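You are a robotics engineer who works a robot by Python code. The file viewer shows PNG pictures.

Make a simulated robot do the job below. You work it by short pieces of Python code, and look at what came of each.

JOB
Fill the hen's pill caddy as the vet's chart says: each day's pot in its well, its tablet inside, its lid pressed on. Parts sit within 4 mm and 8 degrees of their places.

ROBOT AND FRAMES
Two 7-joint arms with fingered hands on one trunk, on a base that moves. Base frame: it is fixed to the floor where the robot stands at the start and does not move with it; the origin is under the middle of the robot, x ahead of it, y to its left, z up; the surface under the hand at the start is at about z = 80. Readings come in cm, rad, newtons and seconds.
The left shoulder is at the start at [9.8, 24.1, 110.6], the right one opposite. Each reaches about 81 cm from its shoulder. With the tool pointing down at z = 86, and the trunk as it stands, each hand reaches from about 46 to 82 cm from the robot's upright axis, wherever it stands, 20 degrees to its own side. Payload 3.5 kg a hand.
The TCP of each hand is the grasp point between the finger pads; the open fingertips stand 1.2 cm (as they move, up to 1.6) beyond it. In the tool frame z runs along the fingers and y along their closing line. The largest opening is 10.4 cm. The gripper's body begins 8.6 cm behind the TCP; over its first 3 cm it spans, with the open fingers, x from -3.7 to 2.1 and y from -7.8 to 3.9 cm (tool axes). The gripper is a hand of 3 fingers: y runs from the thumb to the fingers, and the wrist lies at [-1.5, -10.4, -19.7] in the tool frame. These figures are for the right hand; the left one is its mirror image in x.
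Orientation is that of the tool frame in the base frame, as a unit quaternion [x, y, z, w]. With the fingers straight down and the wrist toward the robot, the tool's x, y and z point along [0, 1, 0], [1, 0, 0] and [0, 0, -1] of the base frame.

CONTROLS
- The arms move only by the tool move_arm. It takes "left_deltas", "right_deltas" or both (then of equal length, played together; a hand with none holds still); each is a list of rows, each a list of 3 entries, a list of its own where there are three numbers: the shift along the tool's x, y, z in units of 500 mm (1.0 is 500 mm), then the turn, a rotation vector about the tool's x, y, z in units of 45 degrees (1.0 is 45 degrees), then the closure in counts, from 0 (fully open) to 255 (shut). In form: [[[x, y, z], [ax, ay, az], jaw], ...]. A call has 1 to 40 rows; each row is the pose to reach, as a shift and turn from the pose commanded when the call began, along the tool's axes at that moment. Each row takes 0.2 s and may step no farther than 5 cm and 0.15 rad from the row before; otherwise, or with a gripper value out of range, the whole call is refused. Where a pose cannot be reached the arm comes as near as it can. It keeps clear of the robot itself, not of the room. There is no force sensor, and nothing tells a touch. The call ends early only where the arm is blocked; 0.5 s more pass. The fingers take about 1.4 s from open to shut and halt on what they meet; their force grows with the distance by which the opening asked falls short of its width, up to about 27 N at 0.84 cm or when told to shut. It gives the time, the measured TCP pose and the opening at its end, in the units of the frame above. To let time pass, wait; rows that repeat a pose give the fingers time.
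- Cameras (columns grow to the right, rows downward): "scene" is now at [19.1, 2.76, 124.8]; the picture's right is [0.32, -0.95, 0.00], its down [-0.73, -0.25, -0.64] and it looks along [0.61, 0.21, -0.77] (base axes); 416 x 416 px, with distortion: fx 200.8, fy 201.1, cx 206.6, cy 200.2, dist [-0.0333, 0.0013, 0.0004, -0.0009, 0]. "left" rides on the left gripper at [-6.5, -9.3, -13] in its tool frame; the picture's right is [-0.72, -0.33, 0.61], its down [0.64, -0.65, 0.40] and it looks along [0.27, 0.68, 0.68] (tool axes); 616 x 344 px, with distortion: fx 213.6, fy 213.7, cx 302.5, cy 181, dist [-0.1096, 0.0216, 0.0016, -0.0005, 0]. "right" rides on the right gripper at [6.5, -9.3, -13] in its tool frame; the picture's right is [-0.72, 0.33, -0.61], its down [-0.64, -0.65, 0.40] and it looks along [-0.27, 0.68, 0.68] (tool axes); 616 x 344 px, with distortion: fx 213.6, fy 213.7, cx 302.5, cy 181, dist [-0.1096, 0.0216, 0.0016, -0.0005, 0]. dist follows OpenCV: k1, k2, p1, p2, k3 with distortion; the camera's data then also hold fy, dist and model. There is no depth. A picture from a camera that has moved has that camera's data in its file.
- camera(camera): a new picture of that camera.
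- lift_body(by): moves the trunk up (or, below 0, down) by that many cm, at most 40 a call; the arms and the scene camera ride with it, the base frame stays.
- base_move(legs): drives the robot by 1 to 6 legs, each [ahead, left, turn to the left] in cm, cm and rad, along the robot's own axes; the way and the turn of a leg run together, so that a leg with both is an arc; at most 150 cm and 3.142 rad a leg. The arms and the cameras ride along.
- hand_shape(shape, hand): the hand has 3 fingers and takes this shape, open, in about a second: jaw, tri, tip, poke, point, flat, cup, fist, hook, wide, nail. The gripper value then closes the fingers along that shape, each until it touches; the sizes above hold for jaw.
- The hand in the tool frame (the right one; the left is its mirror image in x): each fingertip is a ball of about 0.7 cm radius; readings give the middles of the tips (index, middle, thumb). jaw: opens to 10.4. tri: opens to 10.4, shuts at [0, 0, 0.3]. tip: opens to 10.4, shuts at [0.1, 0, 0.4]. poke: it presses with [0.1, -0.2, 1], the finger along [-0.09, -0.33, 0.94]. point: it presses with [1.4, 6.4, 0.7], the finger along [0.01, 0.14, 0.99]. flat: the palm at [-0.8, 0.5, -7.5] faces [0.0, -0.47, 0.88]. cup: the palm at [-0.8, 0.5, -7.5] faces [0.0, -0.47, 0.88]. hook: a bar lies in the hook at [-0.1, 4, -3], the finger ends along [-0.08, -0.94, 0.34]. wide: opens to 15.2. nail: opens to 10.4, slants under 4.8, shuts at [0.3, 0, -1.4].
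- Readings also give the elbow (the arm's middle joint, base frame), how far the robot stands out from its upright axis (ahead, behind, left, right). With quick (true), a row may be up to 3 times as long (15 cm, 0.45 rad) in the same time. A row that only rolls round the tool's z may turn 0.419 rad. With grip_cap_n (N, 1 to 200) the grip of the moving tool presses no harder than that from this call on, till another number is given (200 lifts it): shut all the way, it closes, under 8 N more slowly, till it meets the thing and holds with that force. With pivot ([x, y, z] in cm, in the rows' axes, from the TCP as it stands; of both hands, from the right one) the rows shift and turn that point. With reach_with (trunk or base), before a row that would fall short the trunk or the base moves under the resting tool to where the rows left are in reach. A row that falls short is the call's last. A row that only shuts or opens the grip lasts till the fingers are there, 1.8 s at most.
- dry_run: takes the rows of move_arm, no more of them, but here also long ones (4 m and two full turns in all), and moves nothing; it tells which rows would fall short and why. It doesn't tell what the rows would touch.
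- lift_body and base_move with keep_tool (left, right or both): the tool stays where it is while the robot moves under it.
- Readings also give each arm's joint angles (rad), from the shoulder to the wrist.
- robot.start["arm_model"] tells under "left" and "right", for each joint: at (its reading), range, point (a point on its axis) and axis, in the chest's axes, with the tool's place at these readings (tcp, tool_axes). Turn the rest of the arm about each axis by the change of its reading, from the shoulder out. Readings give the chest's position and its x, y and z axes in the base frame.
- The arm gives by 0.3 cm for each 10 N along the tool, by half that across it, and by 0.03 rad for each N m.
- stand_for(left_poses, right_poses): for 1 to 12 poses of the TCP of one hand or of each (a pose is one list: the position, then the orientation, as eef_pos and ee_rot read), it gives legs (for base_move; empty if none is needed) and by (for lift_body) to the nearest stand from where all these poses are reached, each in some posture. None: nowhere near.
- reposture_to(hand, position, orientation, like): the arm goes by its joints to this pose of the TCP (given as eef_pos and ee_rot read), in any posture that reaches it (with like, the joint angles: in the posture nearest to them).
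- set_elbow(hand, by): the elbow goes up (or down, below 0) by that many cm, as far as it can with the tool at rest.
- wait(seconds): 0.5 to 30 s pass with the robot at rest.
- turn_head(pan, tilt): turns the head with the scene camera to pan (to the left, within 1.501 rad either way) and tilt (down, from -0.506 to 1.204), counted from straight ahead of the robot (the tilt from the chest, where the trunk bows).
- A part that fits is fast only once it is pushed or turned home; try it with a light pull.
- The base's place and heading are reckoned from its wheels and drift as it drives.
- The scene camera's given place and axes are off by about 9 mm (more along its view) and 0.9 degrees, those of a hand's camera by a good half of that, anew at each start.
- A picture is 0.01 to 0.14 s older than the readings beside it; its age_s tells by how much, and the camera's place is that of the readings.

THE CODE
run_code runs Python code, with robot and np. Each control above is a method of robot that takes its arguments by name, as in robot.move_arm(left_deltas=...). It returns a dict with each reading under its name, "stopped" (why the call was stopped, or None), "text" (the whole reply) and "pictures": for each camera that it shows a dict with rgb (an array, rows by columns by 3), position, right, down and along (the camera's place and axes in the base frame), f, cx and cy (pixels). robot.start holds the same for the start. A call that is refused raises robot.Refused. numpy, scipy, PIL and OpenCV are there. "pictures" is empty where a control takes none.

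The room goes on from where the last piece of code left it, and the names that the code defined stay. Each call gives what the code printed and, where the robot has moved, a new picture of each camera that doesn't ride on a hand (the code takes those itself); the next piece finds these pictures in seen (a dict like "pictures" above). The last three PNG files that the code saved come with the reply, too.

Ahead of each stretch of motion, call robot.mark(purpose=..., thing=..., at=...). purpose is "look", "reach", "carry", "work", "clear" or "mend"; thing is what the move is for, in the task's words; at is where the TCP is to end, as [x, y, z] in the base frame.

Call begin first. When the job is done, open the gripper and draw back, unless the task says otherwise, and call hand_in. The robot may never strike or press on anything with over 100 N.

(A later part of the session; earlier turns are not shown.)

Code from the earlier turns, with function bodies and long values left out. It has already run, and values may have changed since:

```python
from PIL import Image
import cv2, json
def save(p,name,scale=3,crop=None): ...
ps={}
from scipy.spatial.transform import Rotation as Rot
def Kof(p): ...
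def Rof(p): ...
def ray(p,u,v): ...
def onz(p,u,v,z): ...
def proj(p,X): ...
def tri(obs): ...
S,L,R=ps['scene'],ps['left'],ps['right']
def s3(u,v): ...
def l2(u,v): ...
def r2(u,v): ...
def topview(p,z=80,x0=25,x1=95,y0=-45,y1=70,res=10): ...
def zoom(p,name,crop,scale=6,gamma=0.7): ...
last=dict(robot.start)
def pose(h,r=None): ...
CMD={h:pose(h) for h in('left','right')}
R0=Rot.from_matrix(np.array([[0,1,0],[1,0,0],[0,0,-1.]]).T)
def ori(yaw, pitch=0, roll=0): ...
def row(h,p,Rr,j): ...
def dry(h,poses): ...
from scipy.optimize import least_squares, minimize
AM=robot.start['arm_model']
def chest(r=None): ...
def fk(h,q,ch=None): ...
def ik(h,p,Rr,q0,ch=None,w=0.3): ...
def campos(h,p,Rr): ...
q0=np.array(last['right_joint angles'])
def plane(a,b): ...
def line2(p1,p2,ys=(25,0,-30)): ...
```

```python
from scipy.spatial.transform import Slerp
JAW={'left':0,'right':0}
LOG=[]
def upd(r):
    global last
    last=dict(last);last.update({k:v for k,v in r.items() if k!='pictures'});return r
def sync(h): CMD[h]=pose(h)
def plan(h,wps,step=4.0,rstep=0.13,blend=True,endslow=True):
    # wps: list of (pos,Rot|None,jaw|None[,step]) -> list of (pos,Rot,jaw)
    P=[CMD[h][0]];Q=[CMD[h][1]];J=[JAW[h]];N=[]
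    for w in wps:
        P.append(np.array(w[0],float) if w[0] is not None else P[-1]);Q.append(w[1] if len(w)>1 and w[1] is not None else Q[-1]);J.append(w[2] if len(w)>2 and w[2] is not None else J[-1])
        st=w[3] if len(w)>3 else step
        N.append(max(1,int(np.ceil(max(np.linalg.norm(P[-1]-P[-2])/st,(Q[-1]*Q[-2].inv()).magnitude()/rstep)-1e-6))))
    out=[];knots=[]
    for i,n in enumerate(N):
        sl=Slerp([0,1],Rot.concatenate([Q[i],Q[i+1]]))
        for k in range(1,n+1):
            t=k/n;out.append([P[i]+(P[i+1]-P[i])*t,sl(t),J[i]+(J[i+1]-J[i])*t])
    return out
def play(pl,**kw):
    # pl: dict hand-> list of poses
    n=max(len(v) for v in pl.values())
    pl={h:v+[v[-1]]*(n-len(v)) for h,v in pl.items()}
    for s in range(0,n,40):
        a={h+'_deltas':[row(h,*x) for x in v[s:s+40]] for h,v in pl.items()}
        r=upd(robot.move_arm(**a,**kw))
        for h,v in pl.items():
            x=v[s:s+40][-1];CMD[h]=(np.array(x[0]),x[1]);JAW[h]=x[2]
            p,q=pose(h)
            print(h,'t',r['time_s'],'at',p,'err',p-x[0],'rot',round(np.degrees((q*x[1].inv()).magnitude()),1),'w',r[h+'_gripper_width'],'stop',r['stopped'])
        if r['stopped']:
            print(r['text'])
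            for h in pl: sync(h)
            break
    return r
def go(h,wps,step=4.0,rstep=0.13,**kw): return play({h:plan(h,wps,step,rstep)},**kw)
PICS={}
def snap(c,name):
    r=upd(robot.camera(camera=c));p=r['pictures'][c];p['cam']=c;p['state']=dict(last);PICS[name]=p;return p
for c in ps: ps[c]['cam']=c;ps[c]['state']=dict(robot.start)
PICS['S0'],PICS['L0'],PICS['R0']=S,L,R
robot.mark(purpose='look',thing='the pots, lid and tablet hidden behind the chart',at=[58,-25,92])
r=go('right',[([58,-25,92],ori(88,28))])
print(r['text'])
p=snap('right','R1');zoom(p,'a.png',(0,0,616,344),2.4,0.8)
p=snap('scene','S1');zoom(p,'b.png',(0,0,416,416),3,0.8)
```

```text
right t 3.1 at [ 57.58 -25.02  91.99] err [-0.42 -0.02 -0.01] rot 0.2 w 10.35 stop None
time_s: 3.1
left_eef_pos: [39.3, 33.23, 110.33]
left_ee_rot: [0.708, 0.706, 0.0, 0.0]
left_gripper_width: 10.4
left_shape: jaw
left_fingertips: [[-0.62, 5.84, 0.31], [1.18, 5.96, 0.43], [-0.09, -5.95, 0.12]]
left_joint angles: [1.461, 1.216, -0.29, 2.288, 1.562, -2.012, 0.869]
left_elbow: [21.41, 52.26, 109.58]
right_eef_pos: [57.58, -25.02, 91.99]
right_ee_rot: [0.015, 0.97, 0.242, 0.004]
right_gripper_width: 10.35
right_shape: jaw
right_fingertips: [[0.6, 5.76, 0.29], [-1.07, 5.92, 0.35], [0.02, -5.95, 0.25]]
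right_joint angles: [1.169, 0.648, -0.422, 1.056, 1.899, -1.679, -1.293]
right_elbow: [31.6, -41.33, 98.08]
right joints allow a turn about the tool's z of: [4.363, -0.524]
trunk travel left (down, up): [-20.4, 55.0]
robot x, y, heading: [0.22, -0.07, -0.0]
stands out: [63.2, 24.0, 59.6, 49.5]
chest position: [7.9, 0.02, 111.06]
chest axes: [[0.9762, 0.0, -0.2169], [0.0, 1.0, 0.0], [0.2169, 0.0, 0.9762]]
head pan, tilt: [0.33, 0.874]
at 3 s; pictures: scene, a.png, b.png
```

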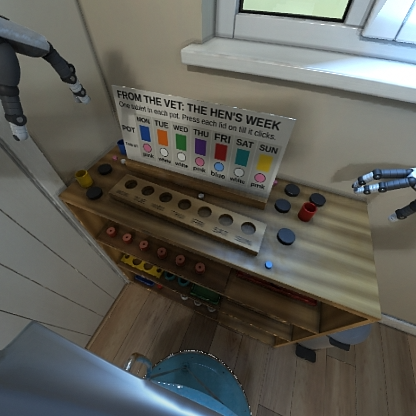

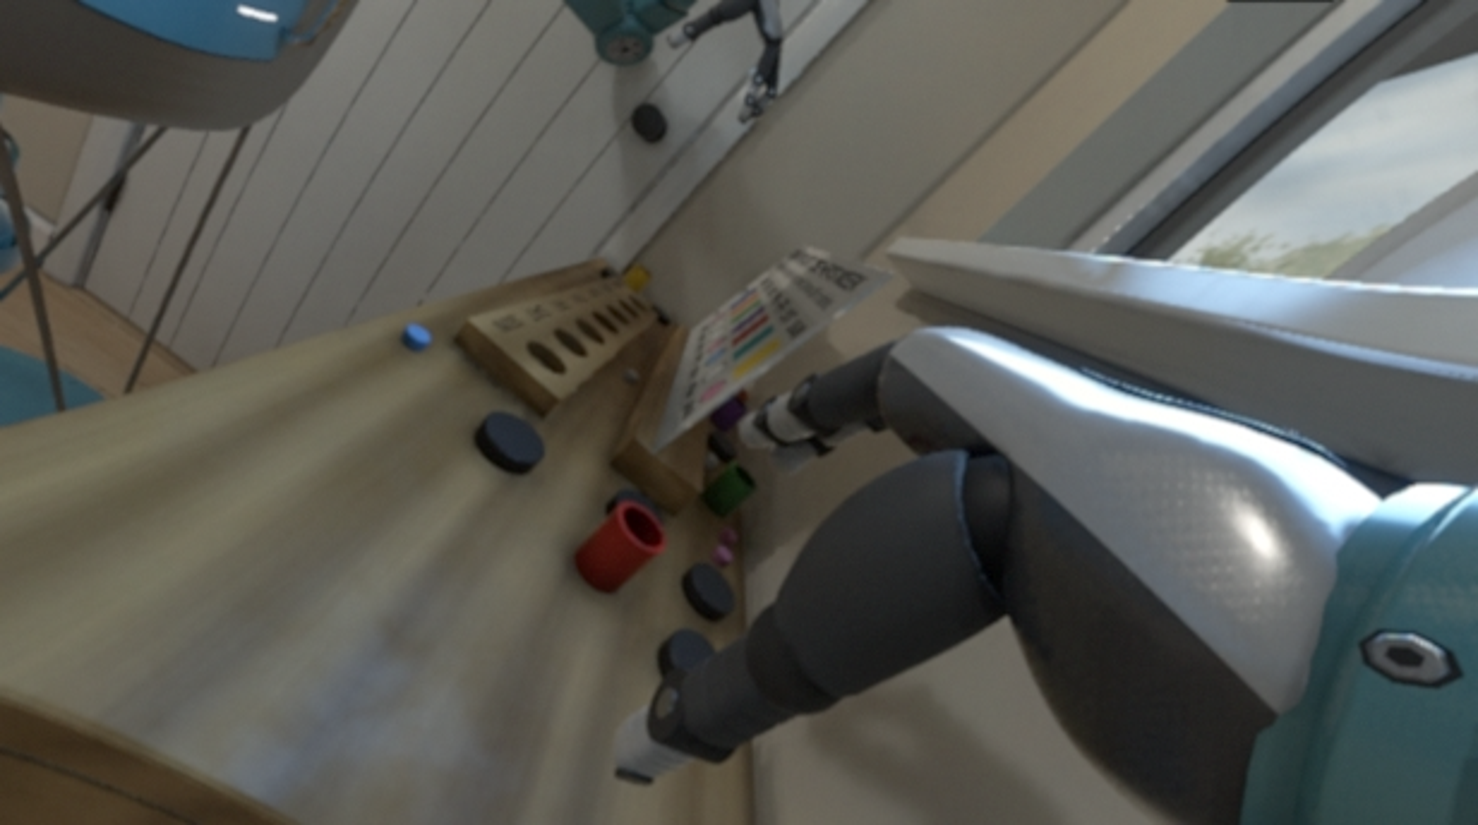

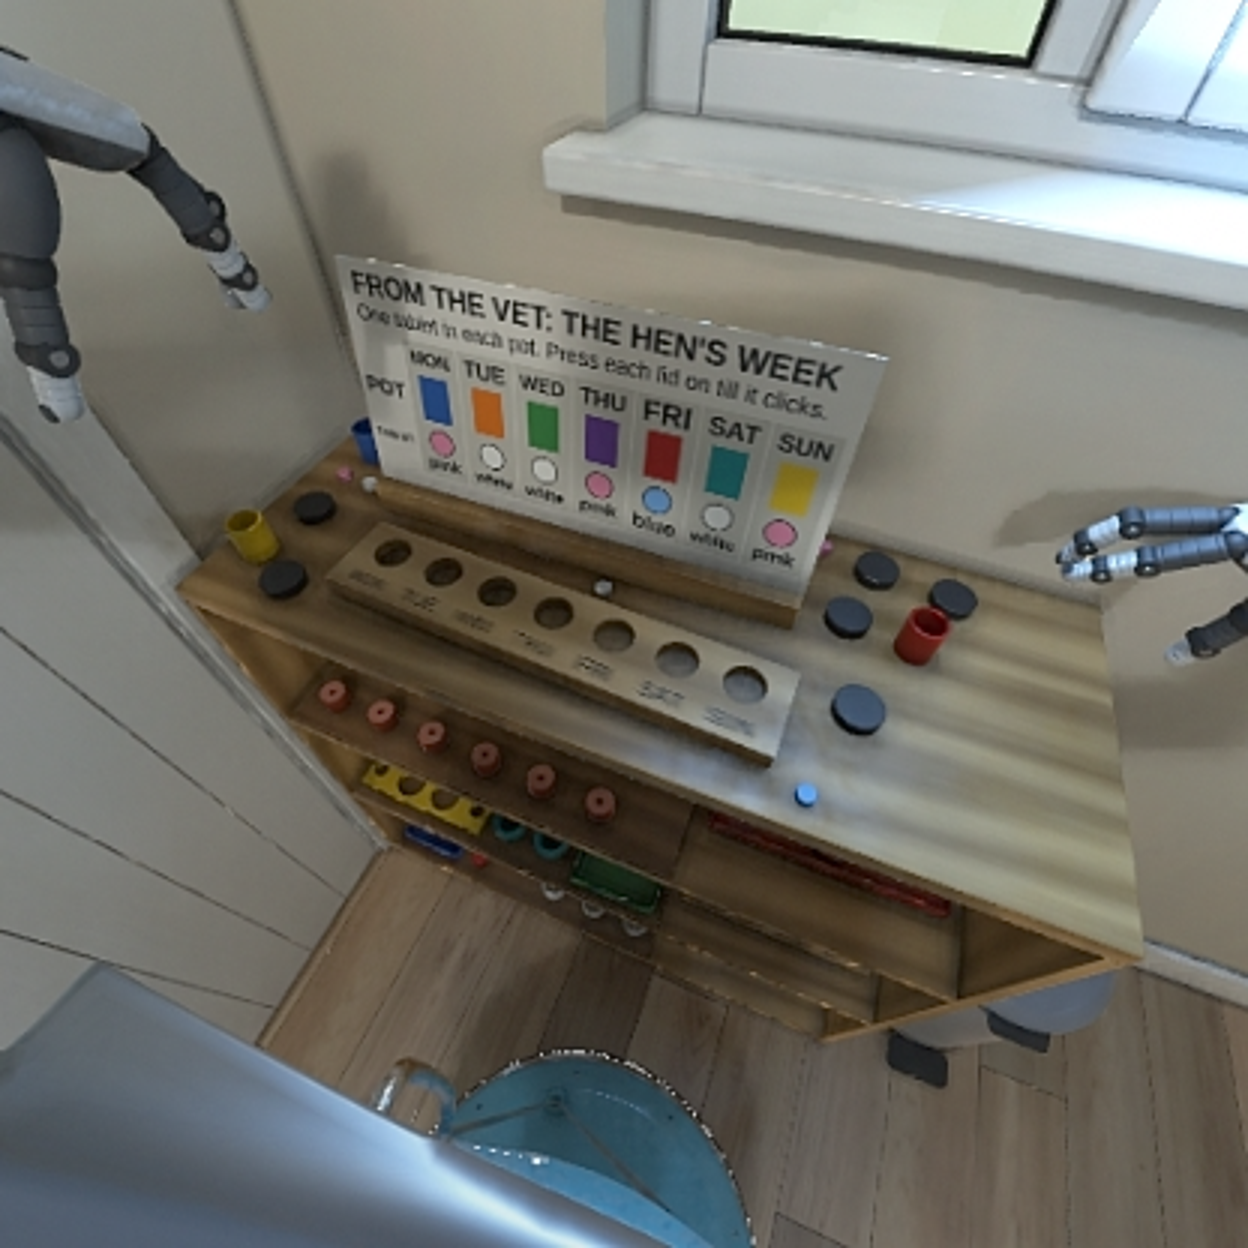

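```python
R1=PICS['R1'];S1=PICS['S1']
def avg(c,name,n=6):
    a=[]
    for i in range(n):
        p=snap(c,name);a.append(p['rgb'].astype(float))
    print('noise',np.std(a,0).mean())
    p['rgb']=np.clip(np.mean(a,0)+.5,0,255).astype('uint8');return p
R1=avg('right','R1')
zoom(R1,'a.png',(240,90,390,270),7,0.55)
zoom(R1,'b.png',(280,150,340,230),14,0.45)
```

```text
noise 1.9343571635652679
at 3 s; pictures: a.png, b.png
```

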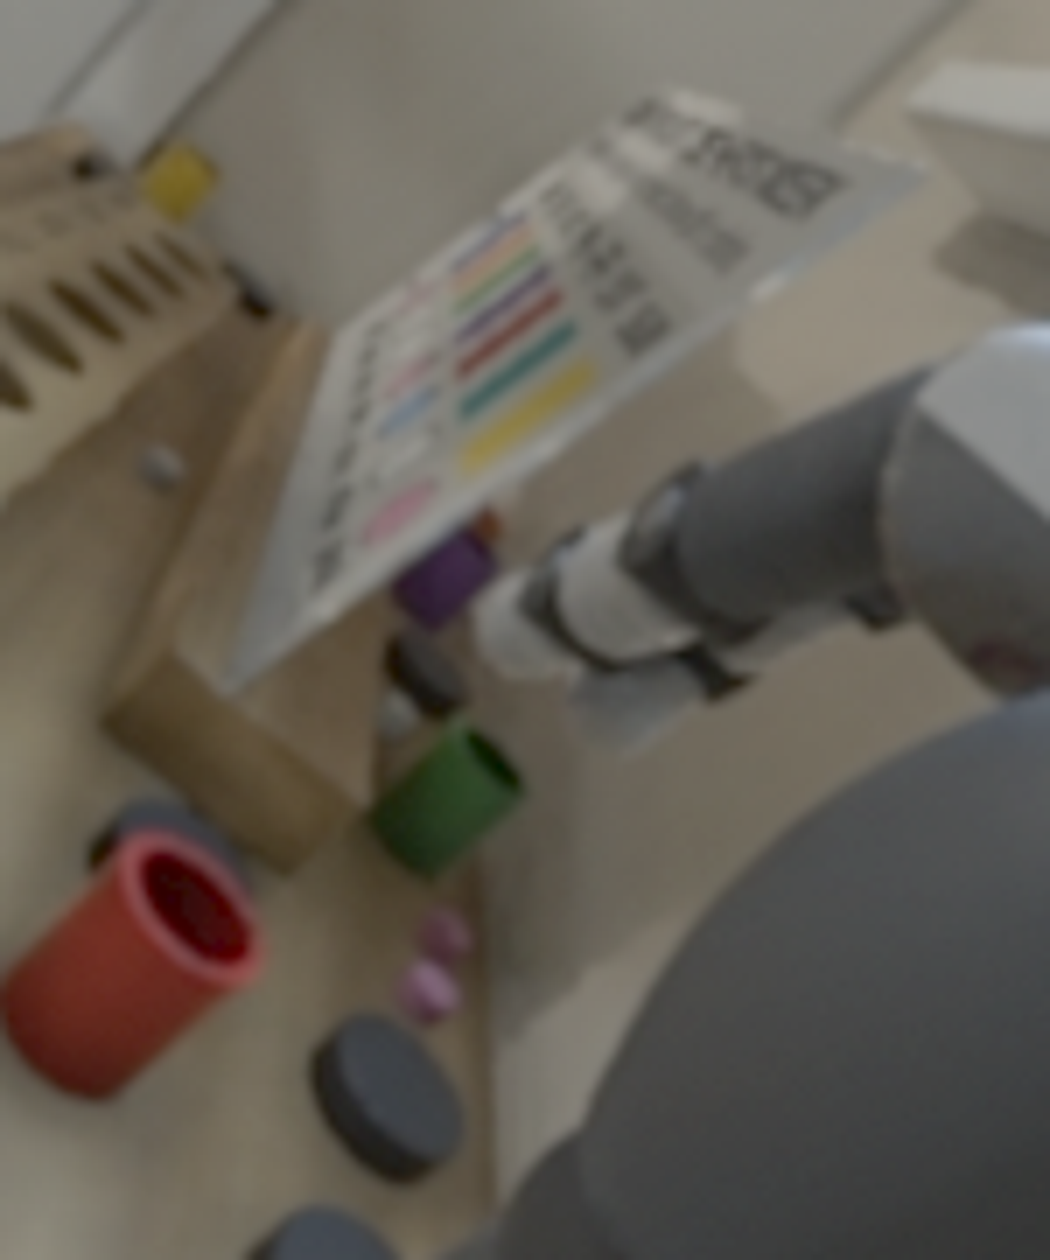

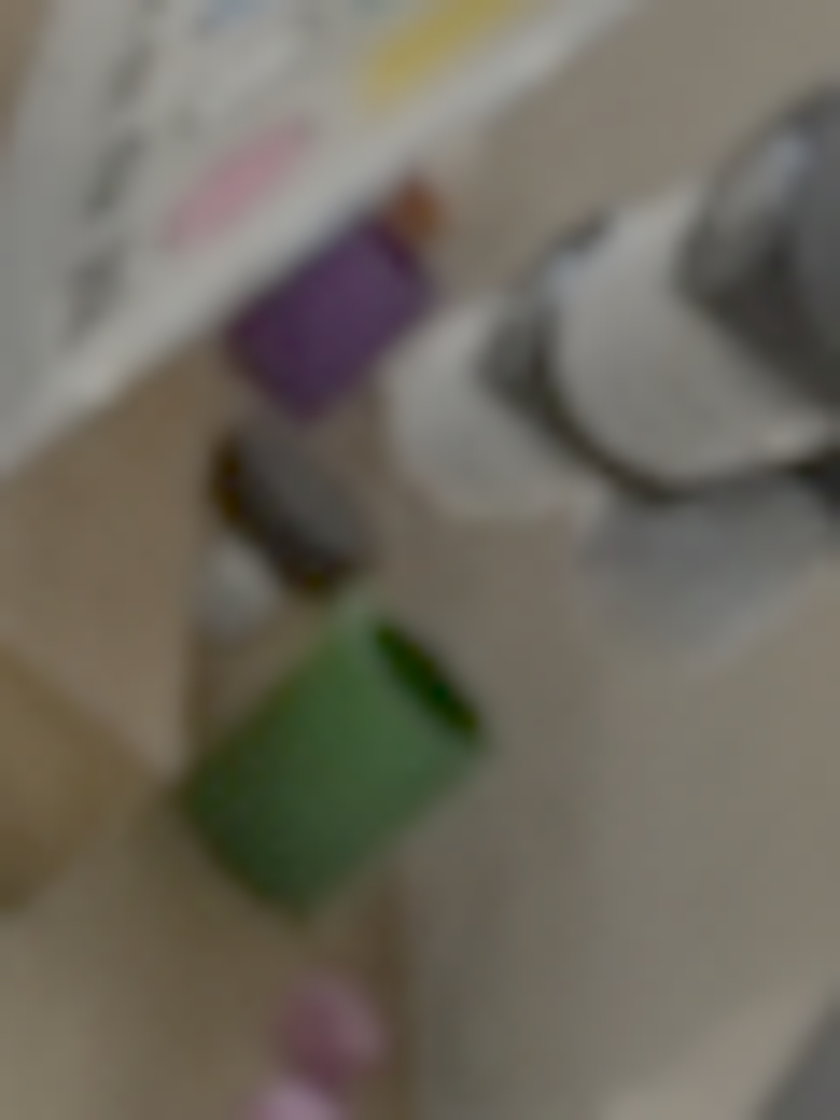

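```python
OBS=[]  # (name, pic, u, v, sigma)
def ob(name,pic,u,v,scale=1,off=(0,0),sig=1.0): OBS.append((name,pic,(u+.5)/scale-.5+off[0],(v+.5)/scale-.5+off[1],sig))
for n,u,v in [('blue',806,793),('lidA',859,707),('lidB',848,615),('lidC',877,568),('lidD',952,596),('red',930,622),('sun',745,684),('sat',677,659),('fri',614,635),('thu',553,612),('wed',497,591),('tue',443,571),('mon',392,553),('whiteM',603,586),('chartTR',887,357),('chartTL',335,256),('cadFR',777,755),('cadBR',800,672),('cadFL',326,577),('cadBL',383,521),('pinkL',345,473),('whiteL',370,483),('lidE',314,505),('lidF',282,577),('chartBL',383,476),('chartBR',803,598),('footFRb',793,626),('tabFL',177,588),('tabBR',1100,603),('tabFR',1143,957),('sillTL',544,151),('sillBL',547,190),('yel',245,523)]: ob(n,'S0',u,v,3,sig=0.6)
for n,u,v in [('blue',1198,210),('lidA',1101,146),('lidB',981,130),('lidD',1003,56),('red',1049,65),('sun',1030,220),('sat',971,262),('fri',914,302),('thu',859,340),('wed',806,376),('tue',756,410),('mon',709,440),('whiteM',843,297),('cadFR',1139,222),('cadBR',1042,178),('cadFL',700,503),('cadBL',669,437),('pinkL',595,446),('whiteL',617,432),('lidE',613,482),('chartBL',627,415),('chartBR',954,152),('footFRb',969,180),('tabFL',620,618),('sillTL',528,85),('sillBL',558,119),('tabBL',555,398),('bluepot',574,408)]: ob(n,'L0',u,v,2,sig=0.8)
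for n,u,v in [('blue',150,652),('lidA',318,534),('lidB',388,409),('lidC',458,366),('lidD',514,427),('red',455,461),('sun',152,469),('sat',57,400),('whiteM',48,240),('chartTR',473,118),('cadFR',109,598),('cadBR',255,473),('chartBR',331,368),('footFRb',305,400),('tabBR',630,473),('pink1',394,286),('pink2',420,318),('footBRt',379,329)]: ob(n,'R0',u,v,2,sig=0.8)
for n,u,v in [('blue',417,335),('lidA',513,439),('sun',546,356),('sat',570,341),('fri',587,330),('cadFR',468,316),('cadBR',561,400),('tabFL',601,258)]: ob(n,'R1',u,v,2.4,sig=0.8)
for n,u,v in [('red',192,905),('lidC',397,1088),('pink1',449,930),('pink2',434,984),('whiteM',164,462),('chartTR',930,173),('chartTL',672,88),('chartBR',225,692),('footFRb',103,724),('footBRt',366,812),('footBRb',295,876),('footFRt',165,650),('sillTL',942,66),('sillBL',908,102),('green',490,762),('whiteB',402,710),('lidG',430,667),('purple',472,548),('orange',486,515),('yel',200,160)]: ob(n,'R1',u,v,7,(240,90),sig=0.8)
ZC={'tab':['tabFL','tabBR','tabFR','tabBL','footFRb','footBRb'],'lid':['lid'+c for c in 'ABCDEFG'],'pill':['blue','whiteM','pinkL','whiteL','pink1','pink2','whiteB'],'pot':['red','yel','bluepot','green','purple','orange'],'cad':['mon','tue','wed','thu','fri','sat','sun','cadFR','cadBR','cadFL','cadBL'],'foot':['footBRt','footFRt','chartBL','chartBR'],'ctop':['chartTL','chartTR']}
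Z0={'tab':80,'lid':81.2,'pill':80.8,'pot':84.5,'cad':82.3,'foot':82,'ctop':103}
CAL={c:np.zeros(6) for c in('scene','left','right')}
def cor(p,cal=None):
    d=(cal or CAL)[p['cam']];M=Rof(p);q=dict(p)
    q['position']=np.array(p['position'])+M@d[:3];M2=M@Rot.from_rotvec(d[3:]).as_matrix()
    q['right'],q['down'],q['along']=M2.T;return q
KNOWN={}
def ba(verbose=True):
    global CAL,PT
    names=sorted({o[0] for o in OBS}-set(KNOWN));cls={n:c for c,v in ZC.items() for n in v};cl=list(ZC)
    X0=[]
    for n in names:
        o=[(cor(PICS[x[1]]),x[2],x[3]) for x in OBS if x[0]==n]
        X0.append(onz(*o[0],Z0[cls[n]]) if n in cls else tri(o)[0])
    x0=np.r_[np.concatenate([CAL[c] for c in CAL]),[Z0[c] for c in cl],np.ravel(X0)]
    pics=sorted({o[1] for o in OBS});by={k:[o for o in OBS if o[1]==k] for k in pics}
    def un(x): return {c:x[6*i:6*i+6] for i,c in enumerate(CAL)},dict(zip(cl,x[18:18+len(cl)])),{**KNOWN,**dict(zip(names,x[18+len(cl):].reshape(-1,3)))}
    def f(x):
        cal,zc,pt=un(x);r=[]
        for k in pics:
            o=by[k];r.append(((proj(cor(PICS[k],cal),[pt[a[0]] for a in o])-[[a[2],a[3]] for a in o])/np.array([[a[4]] for a in o])).ravel())
        for c in cal:
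            s=1 if c=='scene' else .6
            r.append(cal[c]/(np.array([.5,.5,.8,.01,.01,.01])*s))
        r.append([(pt[n][2]-zc[cls[n]])/0.03 for n in names if n in cls]);r.append([(zc['tab']-80)/0.7])
        return np.concatenate(r)
    s=least_squares(f,x0,loss='soft_l1',f_scale=1.5,x_scale='jac')
    CAL,zc,PT=un(s.x)
    if verbose:
        for c in CAL: print(c,CAL[c][:3],np.degrees(CAL[c][3:]))
        print({k:round(v,2) for k,v in zc.items()})
        for n in names: print(n,PT[n],[(o[1],*np.round(proj(cor(PICS[o[1]]),PT[n])[0]-[o[2],o[3]],1).tolist()) for o in OBS if o[0]==n])
    Z0.update(zc)
ba()
```

```text
scene [ 1.11  0.03 -0.32] [ 0.16  0.34 -0.9 ]
left [ 0.13  0.09 -0.38] [-0.21  0.22  0.11]
right [-0.23 -0.71  0.47] [-0.38  0.06  0.23]
{'tab': np.float64(80.29), 'lid': np.float64(81.11), 'pill': np.float64(80.96), 'pot': np.float64(84.22), 'cad': np.float64(82.62), 'foot': np.float64(83.28), 'ctop': np.float64(104.89)}
blue [41.44 -6.33 80.96] [('S0', 0.4, -0.4), ('L0', 0.5, 0.8), ('R0', 0.1, -0.3), ('R1', 0.2, -0.5)]
bluepot [66.34 48.86 84.22] [('L0', 0.0, 0.0)]
cadBL [54.78 39.58 82.62] [('S0', -0.2, 0.2), ('L0', -0.1, -0.5)]
cadBR [51.05 -3.98 82.62] [('S0', 0.3, -0.2), ('L0', -0.9, -1.2), ('R0', -0.2, 0.1), ('R1', -0.6, -0.7)]
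cadFL [46.31 40.17 82.62] [('S0', 0.0, 0.1), ('L0', -0.1, -0.0)]
cadFR [42.75 -3.21 82.62] [('S0', -0.8, -0.2), ('L0', 0.5, -0.8), ('R0', -0.2, -0.0), ('R1', 0.2, 1.0)]
chartBL [60.46 42.92 83.28] [('S0', 0.4, 0.3), ('L0', -0.5, 0.3)]
chartBR [59.1  -2.75 83.28] [('S0', -0.3, -1.1), ('L0', -0.3, -1.0), ('R0', -0.5, 1.0), ('R1', -0.1, 0.3)]
chartTL [ 63.72  43.04 104.89] [('S0', 0.1, -0.5), ('R1', -1.9, 0.1)]
chartTR [ 62.14  -2.93 104.89] [('S0', 0.1, 0.2), ('R0', 0.3, -0.3), ('R1', -0.6, 0.1)]
footBRb [64.25 -2.77 80.29] [('R1', -0.0, 0.0)]
footBRt [64.19 -2.99 83.28] [('R0', 0.1, -0.1), ('R1', -0.1, -0.0)]
footFRb [57.32 -2.59 80.29] [('S0', -1.0, 0.8), ('L0', -0.5, -1.0), ('R0', 0.3, 0.2), ('R1', -0.0, -0.1)]
footFRt [57.09 -2.93 83.28] [('R1', -0.0, -0.0)]
fri [49.21 12.17 82.63] [('S0', -0.0, 0.2), ('L0', 0.3, 0.3), ('R1', 1.0, 0.3)]
green [68.61  4.06 84.22] [('R1', 0.0, 0.0)]
lidA [50.34 -9.46 81.11] [('S0', 0.3, -0.1), ('L0', -0.5, 0.6), ('R0', 0.4, 0.3), ('R1', -0.2, -0.5)]
lidB [60.26 -7.55 81.11] [('S0', 0.3, -0.2), ('L0', -0.1, 0.3), ('R0', -0.2, 0.1)]
lidC [67.46 -9.7  81.1 ] [('S0', 0.1, 0.0), ('R0', 0.2, 0.0), ('R1', 0.1, -0.3)]
lidD [ 66.08 -17.07  81.11] [('S0', 0.2, 0.2), ('L0', 0.1, 0.1), ('R0', -0.0, -0.4)]
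lidE [55.59 49.4  81.11] [('S0', 0.0, 0.5), ('L0', -0.4, -0.2)]
lidF [45.82 45.69 81.11] [('S0', 0.0, 0.0)]
lidG [69.22 16.98 81.11] [('R1', -0.0, -0.0)]
mon [51.27 35.96 82.63] [('S0', 0.4, 0.0), ('L0', -0.2, 0.5)]
orange [70.45 31.61 84.22] [('R1', 0.0, -0.0)]
pink1 [69.82 -0.67 80.96] [('R0', -0.1, 0.2), ('R1', 0.4, -0.0)]
pink2 [68.95 -4.27 80.96] [('R0', -0.2, -0.0), ('R1', -0.1, 0.4)]
pinkL [61.71 49.88 80.96] [('S0', -0.0, 0.2), ('L0', -0.2, -0.2)]
purple [69.04 24.41 84.22] [('R1', 0.0, -0.0)]
red [ 58.87 -13.79  84.22] [('S0', -0.1, 0.2), ('L0', -0.2, -0.6), ('R0', 0.1, -0.5), ('R1', -0.7, -0.1)]
sat [48.7   6.2  82.63] [('S0', 0.2, 0.1), ('L0', 0.4, 0.3), ('R0', -0.0, -0.4), ('R1', -0.0, 0.3)]
sillBL [ 68.81  25.17 110.21] [('S0', -0.9, -0.4), ('L0', 0.6, -0.7), ('R1', -0.7, 1.6)]
sillTL [ 68.77  24.96 112.99] [('S0', -0.0, -1.3), ('L0', 5.1, 2.9), ('R1', 1.8, -0.3)]
sun [48.28  0.25 82.62] [('S0', 0.0, -0.2), ('L0', 0.4, 0.2), ('R0', -0.1, -0.1), ('R1', 0.0, 0.3)]
tabBL [74.33 53.66 80.29] [('L0', -0.0, 0.0)]
tabBR [ 71.01 -31.65  80.29] [('S0', -0.7, 0.7), ('R0', 1.7, -0.2)]
tabFL [41.57 55.45 80.29] [('S0', 0.1, -0.2), ('L0', 0.1, 0.3), ('R1', 0.5, -0.5)]
tabFR [ 37.6  -29.98  80.29] [('S0', -0.0, -0.0)]
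thu [49.8  18.16 82.63] [('S0', 0.3, 0.1), ('L0', -0.2, 0.2)]
tue [50.78 30.06 82.63] [('S0', 0.2, 0.2), ('L0', -0.3, 0.1)]
wed [50.32 24.09 82.63] [('S0', 0.1, 0.1), ('L0', -0.1, 0.1)]
whiteB [67.77 11.35 80.96] [('R1', -0.0, -0.0)]
whiteL [61.17 46.07 80.96] [('S0', -0.0, 0.2), ('L0', -0.2, -0.1)]
whiteM [55.6  15.57 80.96] [('S0', 0.1, 0.2), ('L0', -0.2, 0.3), ('R0', 0.1, 0.1), ('R1', 0.3, -0.1)]
yel [48.62 50.97 84.22] [('S0', 0.0, -0.1), ('R1', -0.1, 0.0)]
at 3 s; pictures: none, as the robot has not moved
```

```python
from scipy.ndimage import map_coordinates, gaussian_filter
def projf(p,X):
    c=(np.atleast_2d(X)-p['position'])@np.array([p['right'],p['down'],p['along']]).T
    x=c[:,0]/c[:,2];y=c[:,1]/c[:,2];r=x*x+y*y
    k1,k2,p1,p2,k3=p['dist'];f=1+k1*r+k2*r*r
    return np.c_[(x*f+2*p1*x*y+p2*(r+2*x*x))*p['f']+p['cx'],(y*f+p1*(r+2*y*y)+2*p2*x*y)*p['fy']+p['cy']]
G=dict(tab=80.2,lid_r=2.15,lid_h=1.0,pot_r=1.7,pot_ri=1.4,pot_h=4.1,pill_r=0.85,pill_h=0.7,well_r=1.9,cad_h=2.4)
OBJ={}
for k,ns in dict(lid=ZC['lid'],pill=ZC['pill'],pot=ZC['pot'],well=ZC['cad'][:7]).items():
    for n in ns: OBJ[n]=dict(kind=k,xy=PT[n][:2].copy(),dz=0)
def dims(o,g):
    k=o['kind']
    if k=='well': return g['well_r'],g['tab']+g['cad_h'],g['tab']+g['cad_h']
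    z=g['tab']+o['dz']; return g[k+'_r'],z,z+g[k+'_h']
def pts3(o,g,xy,S_):
    # S_: rows (theta, hfrac, inner)
    r,z0,z1=dims(o,g);rr=np.where(S_[:,2]>0,g['pot_ri'],r)
    return np.c_[xy[0]+rr*np.cos(S_[:,0]),xy[1]+rr*np.sin(S_[:,0]),z0+(z1-z0)*S_[:,1]]
def samples(o,p,n=20):
    r,z0,z1=dims(o,G);v=p['position'][:2]-o['xy'];a=np.arctan2(v[1],v[0]);d=np.linalg.norm(v);b=np.arccos(min(1,r/d))
    S_=[];T=[]
    if o['kind']=='well':
        S_=[(t,1,0) for t in np.linspace(0,2*np.pi,2*n,endpoint=False)];T=[0]*len(S_)
    else:
        S_=[(t,1,0) for t in np.linspace(a+b,a+2*np.pi-b,n)];T=[0]*n
        if not o.get('nobottom'): S_+=[(t,0,0) for t in np.linspace(a-b,a+b,n)];T+=[0]*n
        if o['kind']=='pot':
            for s in(1,-1): S_+=[(a+s*b,f,0) for f in np.linspace(.6 if o.get('nobottom') else .15,.85,6)];T+=[s]*6
            S_+=[(t,1,1) for t in np.linspace(0,2*np.pi,n,endpoint=False)];T+=[0]*n
    S_=np.array(S_);T=np.array(T);u=projf(p,pts3(o,G,o['xy'],S_))
    S2=S_.copy();S2[T==0,0]+=.01;S2[T!=0,1]+=.01
    t=projf(p,pts3(o,G,o['xy'],S2))-u;t/=np.linalg.norm(t,axis=1)[:,None]
    return S_,u,np.c_[t[:,1],-t[:,0]]
def edges(p,u,nrm,w=2.5,thr=2.5):
    if 'sm' not in p: p['sm']=[gaussian_filter(p['rgb'][...,c].astype(float),0.5) for c in range(3)]
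    s=np.arange(-w-.5,w+.51,.125);t=np.c_[-nrm[:,1],nrm[:,0]]
    pr=0
    for k in(-.6,0,.6):
        q=u[:,None]+s[None,:,None]*nrm[:,None]+k*t[:,None]
        pr=pr+np.stack([map_coordinates(c,[q[...,1],q[...,0]],order=3,mode='nearest',prefilter=False) for c in p['sm']],-1)/3
    g=np.linalg.norm(pr[:,8:]-pr[:,:-8],axis=-1);ss=s[4:-4]
    i=np.argmax(g*np.exp(-.5*(ss/(1.5*w))**2),1)
    for _ in range(6):
        ar=np.arange(len(i));i=np.where(g[ar,np.minimum(i+1,len(ss)-1)]>g[ar,i],np.minimum(i+1,len(ss)-1),np.where(g[ar,np.maximum(i-1,0)]>g[ar,i],np.maximum(i-1,0),i))
    H,W=p['rgb'].shape[:2]
    ok=(i>0)&(i<len(ss)-1)&(g[np.arange(len(i)),i]>thr)&(u[:,0]>3)&(u[:,0]<W-4)&(u[:,1]>3)&(u[:,1]<H-4)
    return u+ss[i][:,None]*nrm,ok
VIS={'S0':['blue','lidA','lidB','lidC','lidD','lidE','lidF','red','yel','whiteM','pinkL']+ZC['cad'][:7],
 'L0':['blue','lidA','lidB','lidD','lidE','red','bluepot','whiteM','pinkL','whiteL']+ZC['cad'][:7],
 'R0':['blue','lidA','lidB','lidC','lidD','red','whiteM','pink1','pink2','sun','sat'],
 'R1':['blue','lidA','lidC','red','green','whiteM','sun','sat','fri','thu']}
for k in PICS: PICS[k]['name']=k
DP={}
def cor(p,cal=None,dp=None):
    d=(cal or CAL)[p['cam']]+(DP if dp is None else dp).get(p.get('name'),0)
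    if 'M' not in p: p['M']=Rof(p)
    M=p['M'];q=dict(p)
    q['position']=np.array(p['position'])+M@d[:3];M2=M@Rot.from_rotvec(d[3:]).as_matrix()
    q['right'],q['down'],q['along']=M2.T;return q
MEAS={}
def measure(k,names=None,w=2.0):
    p=cor(PICS[k])
    for n in names or VIS[k]:
        S_,u,nr=samples(OBJ[n],p);e,ok=edges(p,u,nr,w);PICS[k]['sm']=p['sm']
        MEAS[k,n]=(S_[ok],e[ok],nr[ok])
def fit(verbose=True,free_cal=True,free_g=True,pics=None):
    global CAL
    keys=[kn for kn in MEAS if pics is None or kn[0] in pics];names=sorted({n for _,n in keys});pk=sorted({k for k,_ in keys});gk=list(G)
    x0=np.r_[np.concatenate([CAL[c] for c in CAL]),[G[k] for k in gk],np.concatenate([DP.get(k,np.zeros(6)) for k in pk]),np.concatenate([OBJ[n]['xy'] for n in names])]
    a=18+len(gk);b=a+6*len(pk)
    fr=np.ones(len(x0),bool);fr[:18]=free_cal;fr[18:a]=free_g
    def un(y):
        x=x0.copy();x[fr]=y
        return {c:x[6*i:6*i+6] for i,c in enumerate(CAL)},dict(zip(gk,x[18:a])),dict(zip(pk,x[a:b].reshape(-1,6))),dict(zip(names,x[b:].reshape(-1,2)))
    def f(y,det=False):
        cal,g,dp,xy=un(y);P={k:cor(PICS[k],cal,dp) for k in pk};r=[];D={}
        for k,n in keys:
            S_,e,nr=MEAS[k,n]
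            d=((projf(P[k],pts3(OBJ[n],g,xy[n],S_))-e)*nr).sum(1);D[k,n]=d
            r.append(np.sign(d)*np.sqrt(np.log1p((d/.4)**2))*.5)
        if det: return D
        for c in cal: r.append(cal[c]/(np.array([.5,.5,.8,.01,.01,.01])*(1 if c=='scene' else .6)))
        for k in pk: r.append(dp[k]/np.array([.04,.04,.04,.002,.002,.002]))
        r.append([(g['tab']-80)/.5]);return np.concatenate(r)
    s=least_squares(f,x0[fr],x_scale='jac',max_nfev=25)
    CAL,g,dp,xy=un(s.x);G.update(g);DP.update(dp)
    for n in names: OBJ[n]['xy']=xy[n]
    if verbose:
        for c in CAL: print(c,CAL[c][:3],np.degrees(CAL[c][3:]))
        print({k:round(float(v),2) for k,v in G.items()});D=f(s.x,True)
        for k in pk: print(k,'dp',dp[k][:3],np.degrees(dp[k][3:]),'med',round(np.median(np.abs(np.concatenate([D[kn] for kn in keys if kn[0]==k]))),2))
        print({n:np.round(xy[n],2).tolist() for n in names})
def overlay(k,name,names=None,crop=None,scale=4,gamma=.7,extra=None):
    p=cor(PICS[k]);a=(255*(p['rgb']/255.)**gamma).astype('uint8');H,W=a.shape[:2];crop=crop or (0,0,W,H)
    im=np.array(Image.fromarray(a).crop(crop).resize(((crop[2]-crop[0])*scale,(crop[3]-crop[1])*scale),Image.BICUBIC))
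    def dot(u,c,r=1):
        for x in (u-crop[:2]+.5)*scale-.5:
            if np.all(np.abs(x)<1e4): cv2.circle(im,(int(round(x[0])),int(round(x[1]))),r,c,-1)
    for n in (VIS.get(k,[]) if names is None else names): dot(samples(OBJ[n],p)[1],(0,255,0))
    if extra is not None: dot(projf(p,np.array(extra)),(255,0,255),2 if len(extra)<12 else 1)
    Image.fromarray(im).save(name)
import time;t=time.time()
for it in range(3):
    for k in VIS: measure(k)
    fit(it==2)
print(time.time()-t)
overlay('R0','a.png',crop=(0,100,290,344),scale=5);overlay('R1','b.png',crop=(160,100,330,290),scale=6);overlay('S0','c.png',crop=(65,130,335,280),scale=5)
```

```text
scene [ 1.14 -0.1  -0.35] [-0.04  0.2  -0.94]
left [ 0.1   0.2  -0.67] [-0.25 -0.03  0.27]
right [-0.38 -0.72  0.43] [-0.38  0.13  0.12]
{'tab': 79.92, 'lid_r': 2.19, 'lid_h': 1.13, 'pot_r': 1.73, 'pot_ri': 1.4, 'pot_h': 4.17, 'pill_r': 0.72, 'pill_h': 0.99, 'well_r': 1.85, 'cad_h': 2.44}
L0 dp [ 0.  0. -0.] [-0.03 -0.    0.03] med 0.12
R0 dp [-0.   -0.01  0.  ] [0.05 0.04 0.04] med 0.14
R1 dp [-0.01 -0.   -0.  ] [-0.09 -0.02 -0.03] med 0.25
S0 dp [ 0.01 -0.   -0.  ] [-0.    0.01 -0.04] med 0.12
{'blue': [41.38, -6.29], 'bluepot': [66.78, 49.46], 'fri': [49.3, 12.33], 'green': [68.64, 4.27], 'lidA': [50.39, -9.36], 'lidB': [60.34, -7.48], 'lidC': [67.55, -9.61], 'lidD': [66.25, -17.12], 'lidE': [55.67, 49.88], 'lidF': [45.76, 45.97], 'mon': [51.38, 36.3], 'pink1': [69.97, -0.42], 'pink2': [69.1, -4.1], 'pinkL': [61.95, 50.41], 'red': [58.98, -13.71], 'sat': [48.81, 6.3], 'sun': [48.3, 0.31], 'thu': [49.83, 18.31], 'tue': [50.87, 30.3], 'wed': [50.35, 24.3], 'whiteL': [61.54, 46.69], 'whiteM': [55.68, 15.69], 'yel': [48.69, 51.65]}
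61.81817388534546
at 3 s; pictures: a.png, b.png, c.png
```

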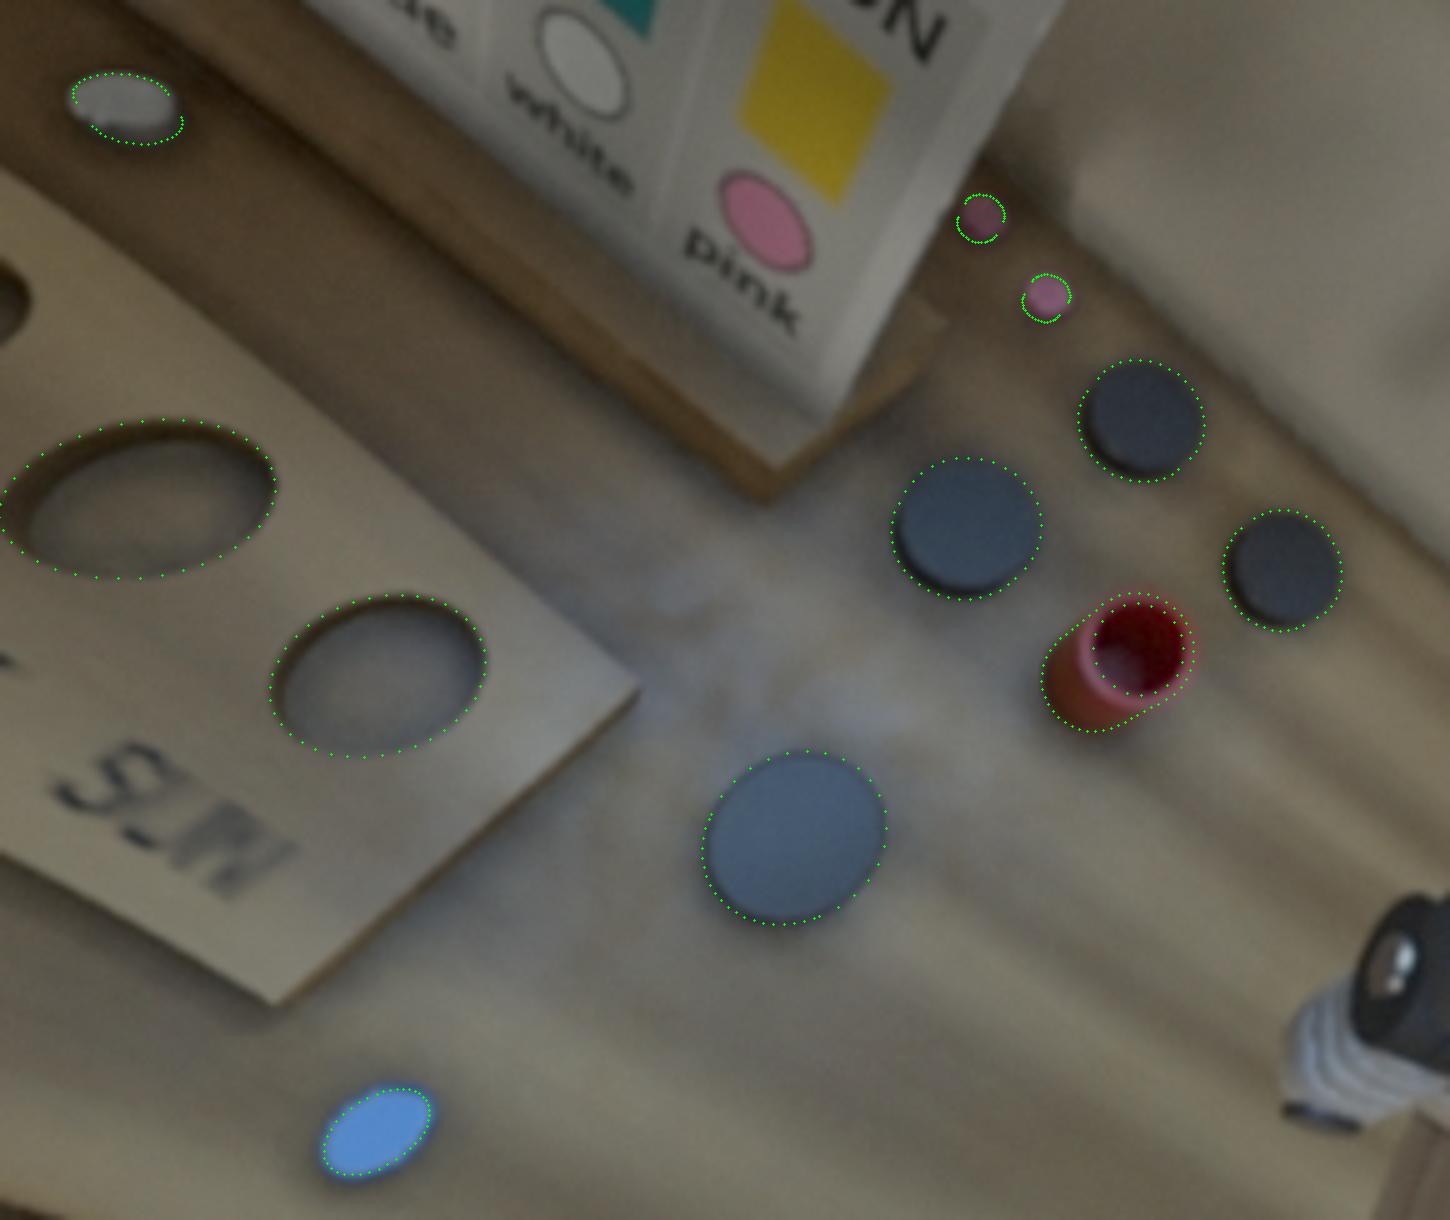

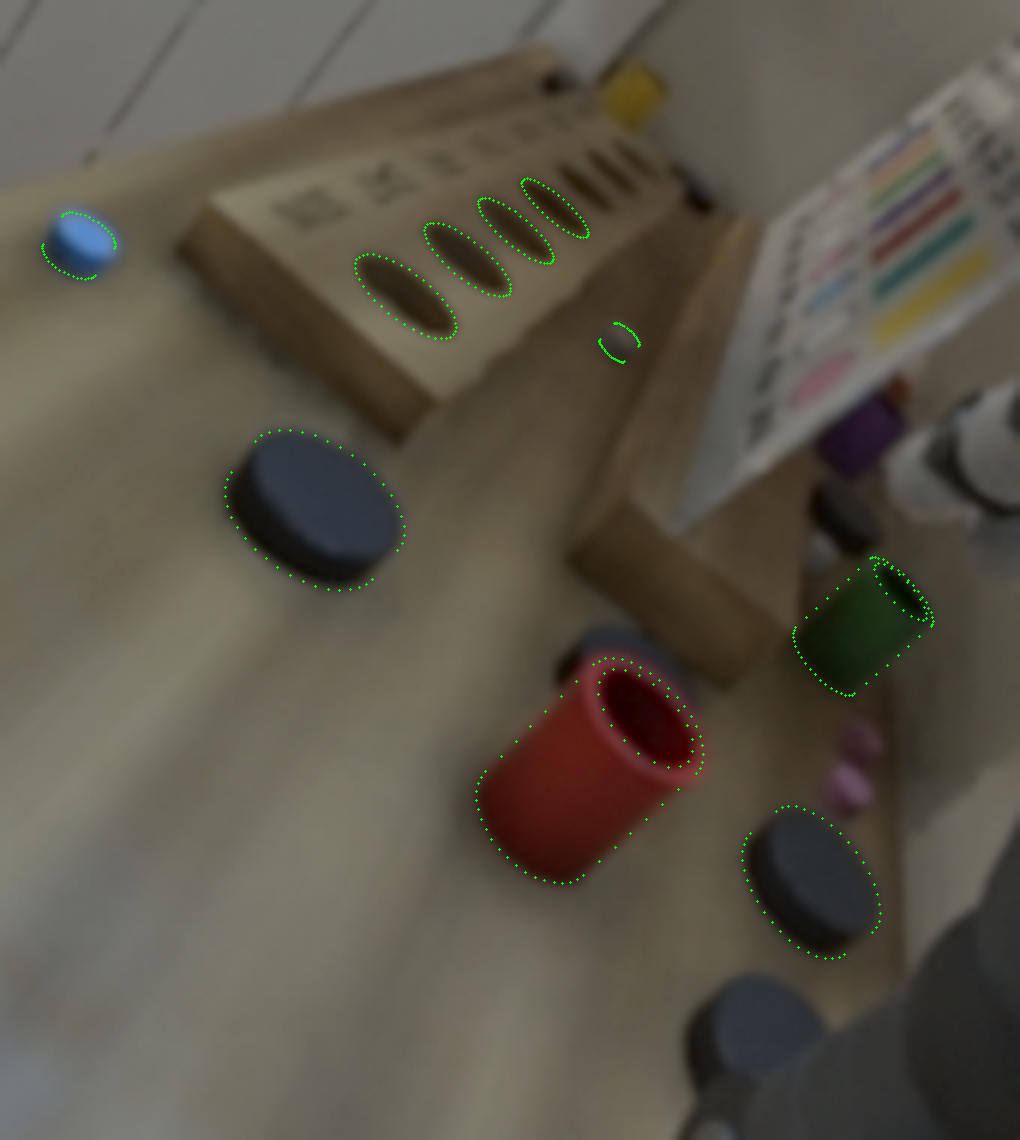

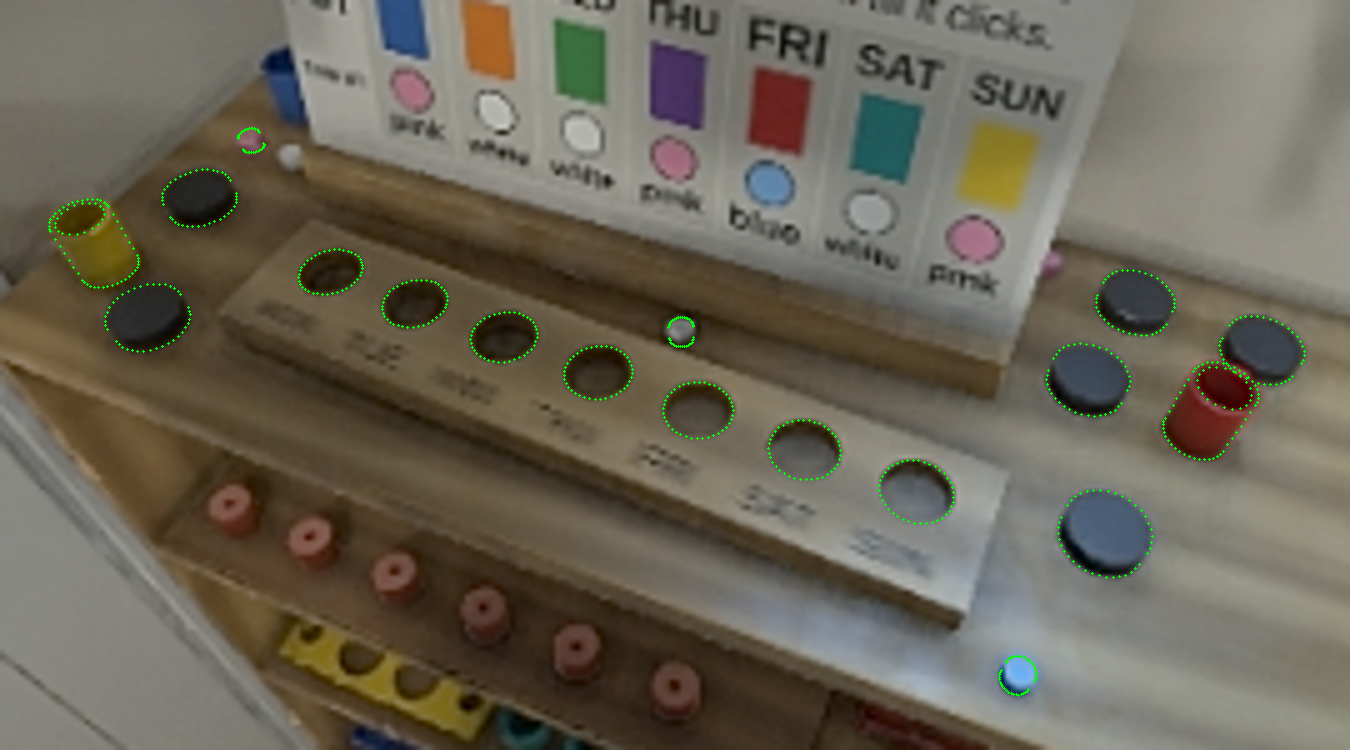

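```python
def jw(w): return 255*(1-w/10.4)
c=OBJ['red']['xy']
robot.mark(purpose='reach',thing='red pot (Friday)',at=[c[0],c[1],83.3])
r=go('right',[([c[0],c[1],89.5],ori(40),jw(6))])
print(r['right_fingertips'],r['right_joint angles'])
p=avg('right','R2',3);p['name']='R2'
p=avg('scene','S2',3);p['name']='S2'
th=np.linspace(0,2*np.pi,60)
def circ(xy,r,z): return np.c_[xy[0]+r*np.cos(th),xy[1]+r*np.sin(th),np.full_like(th,z)]
def tips(h,st=None):
    st=st or last;p,q=pose(h,st);return p+q.apply(st[h+'_fingertips'])
overlay('R2','a.png',list(OBJ),scale=2,extra=tips('right'))
overlay('S2','b.png',[],crop=(260,80,416,260),scale=6,extra=tips('right'))
overlay('R0','c.png',[],crop=(0,170,120,270),scale=9,extra=np.r_[circ(OBJ['sat']['xy'],1.85,81.15),circ(OBJ['sun']['xy'],1.85,80.55)])
```

```text
right t 5.2 at [ 58.74 -13.76  89.59] err [-0.24 -0.05  0.09] rot 0.2 w 6.29 stop None
[[0.65, 3.96, 0.4], [-1.08, 3.75, 0.38], [0.02, -3.93, 0.29]] [1.211, 0.579, -0.785, 1.724, 1.028, -1.395, 0.133]
noise 0.7596055900090692
noise 0.534165544120618
at 5 s; pictures: scene, a.png, b.png, c.png
```

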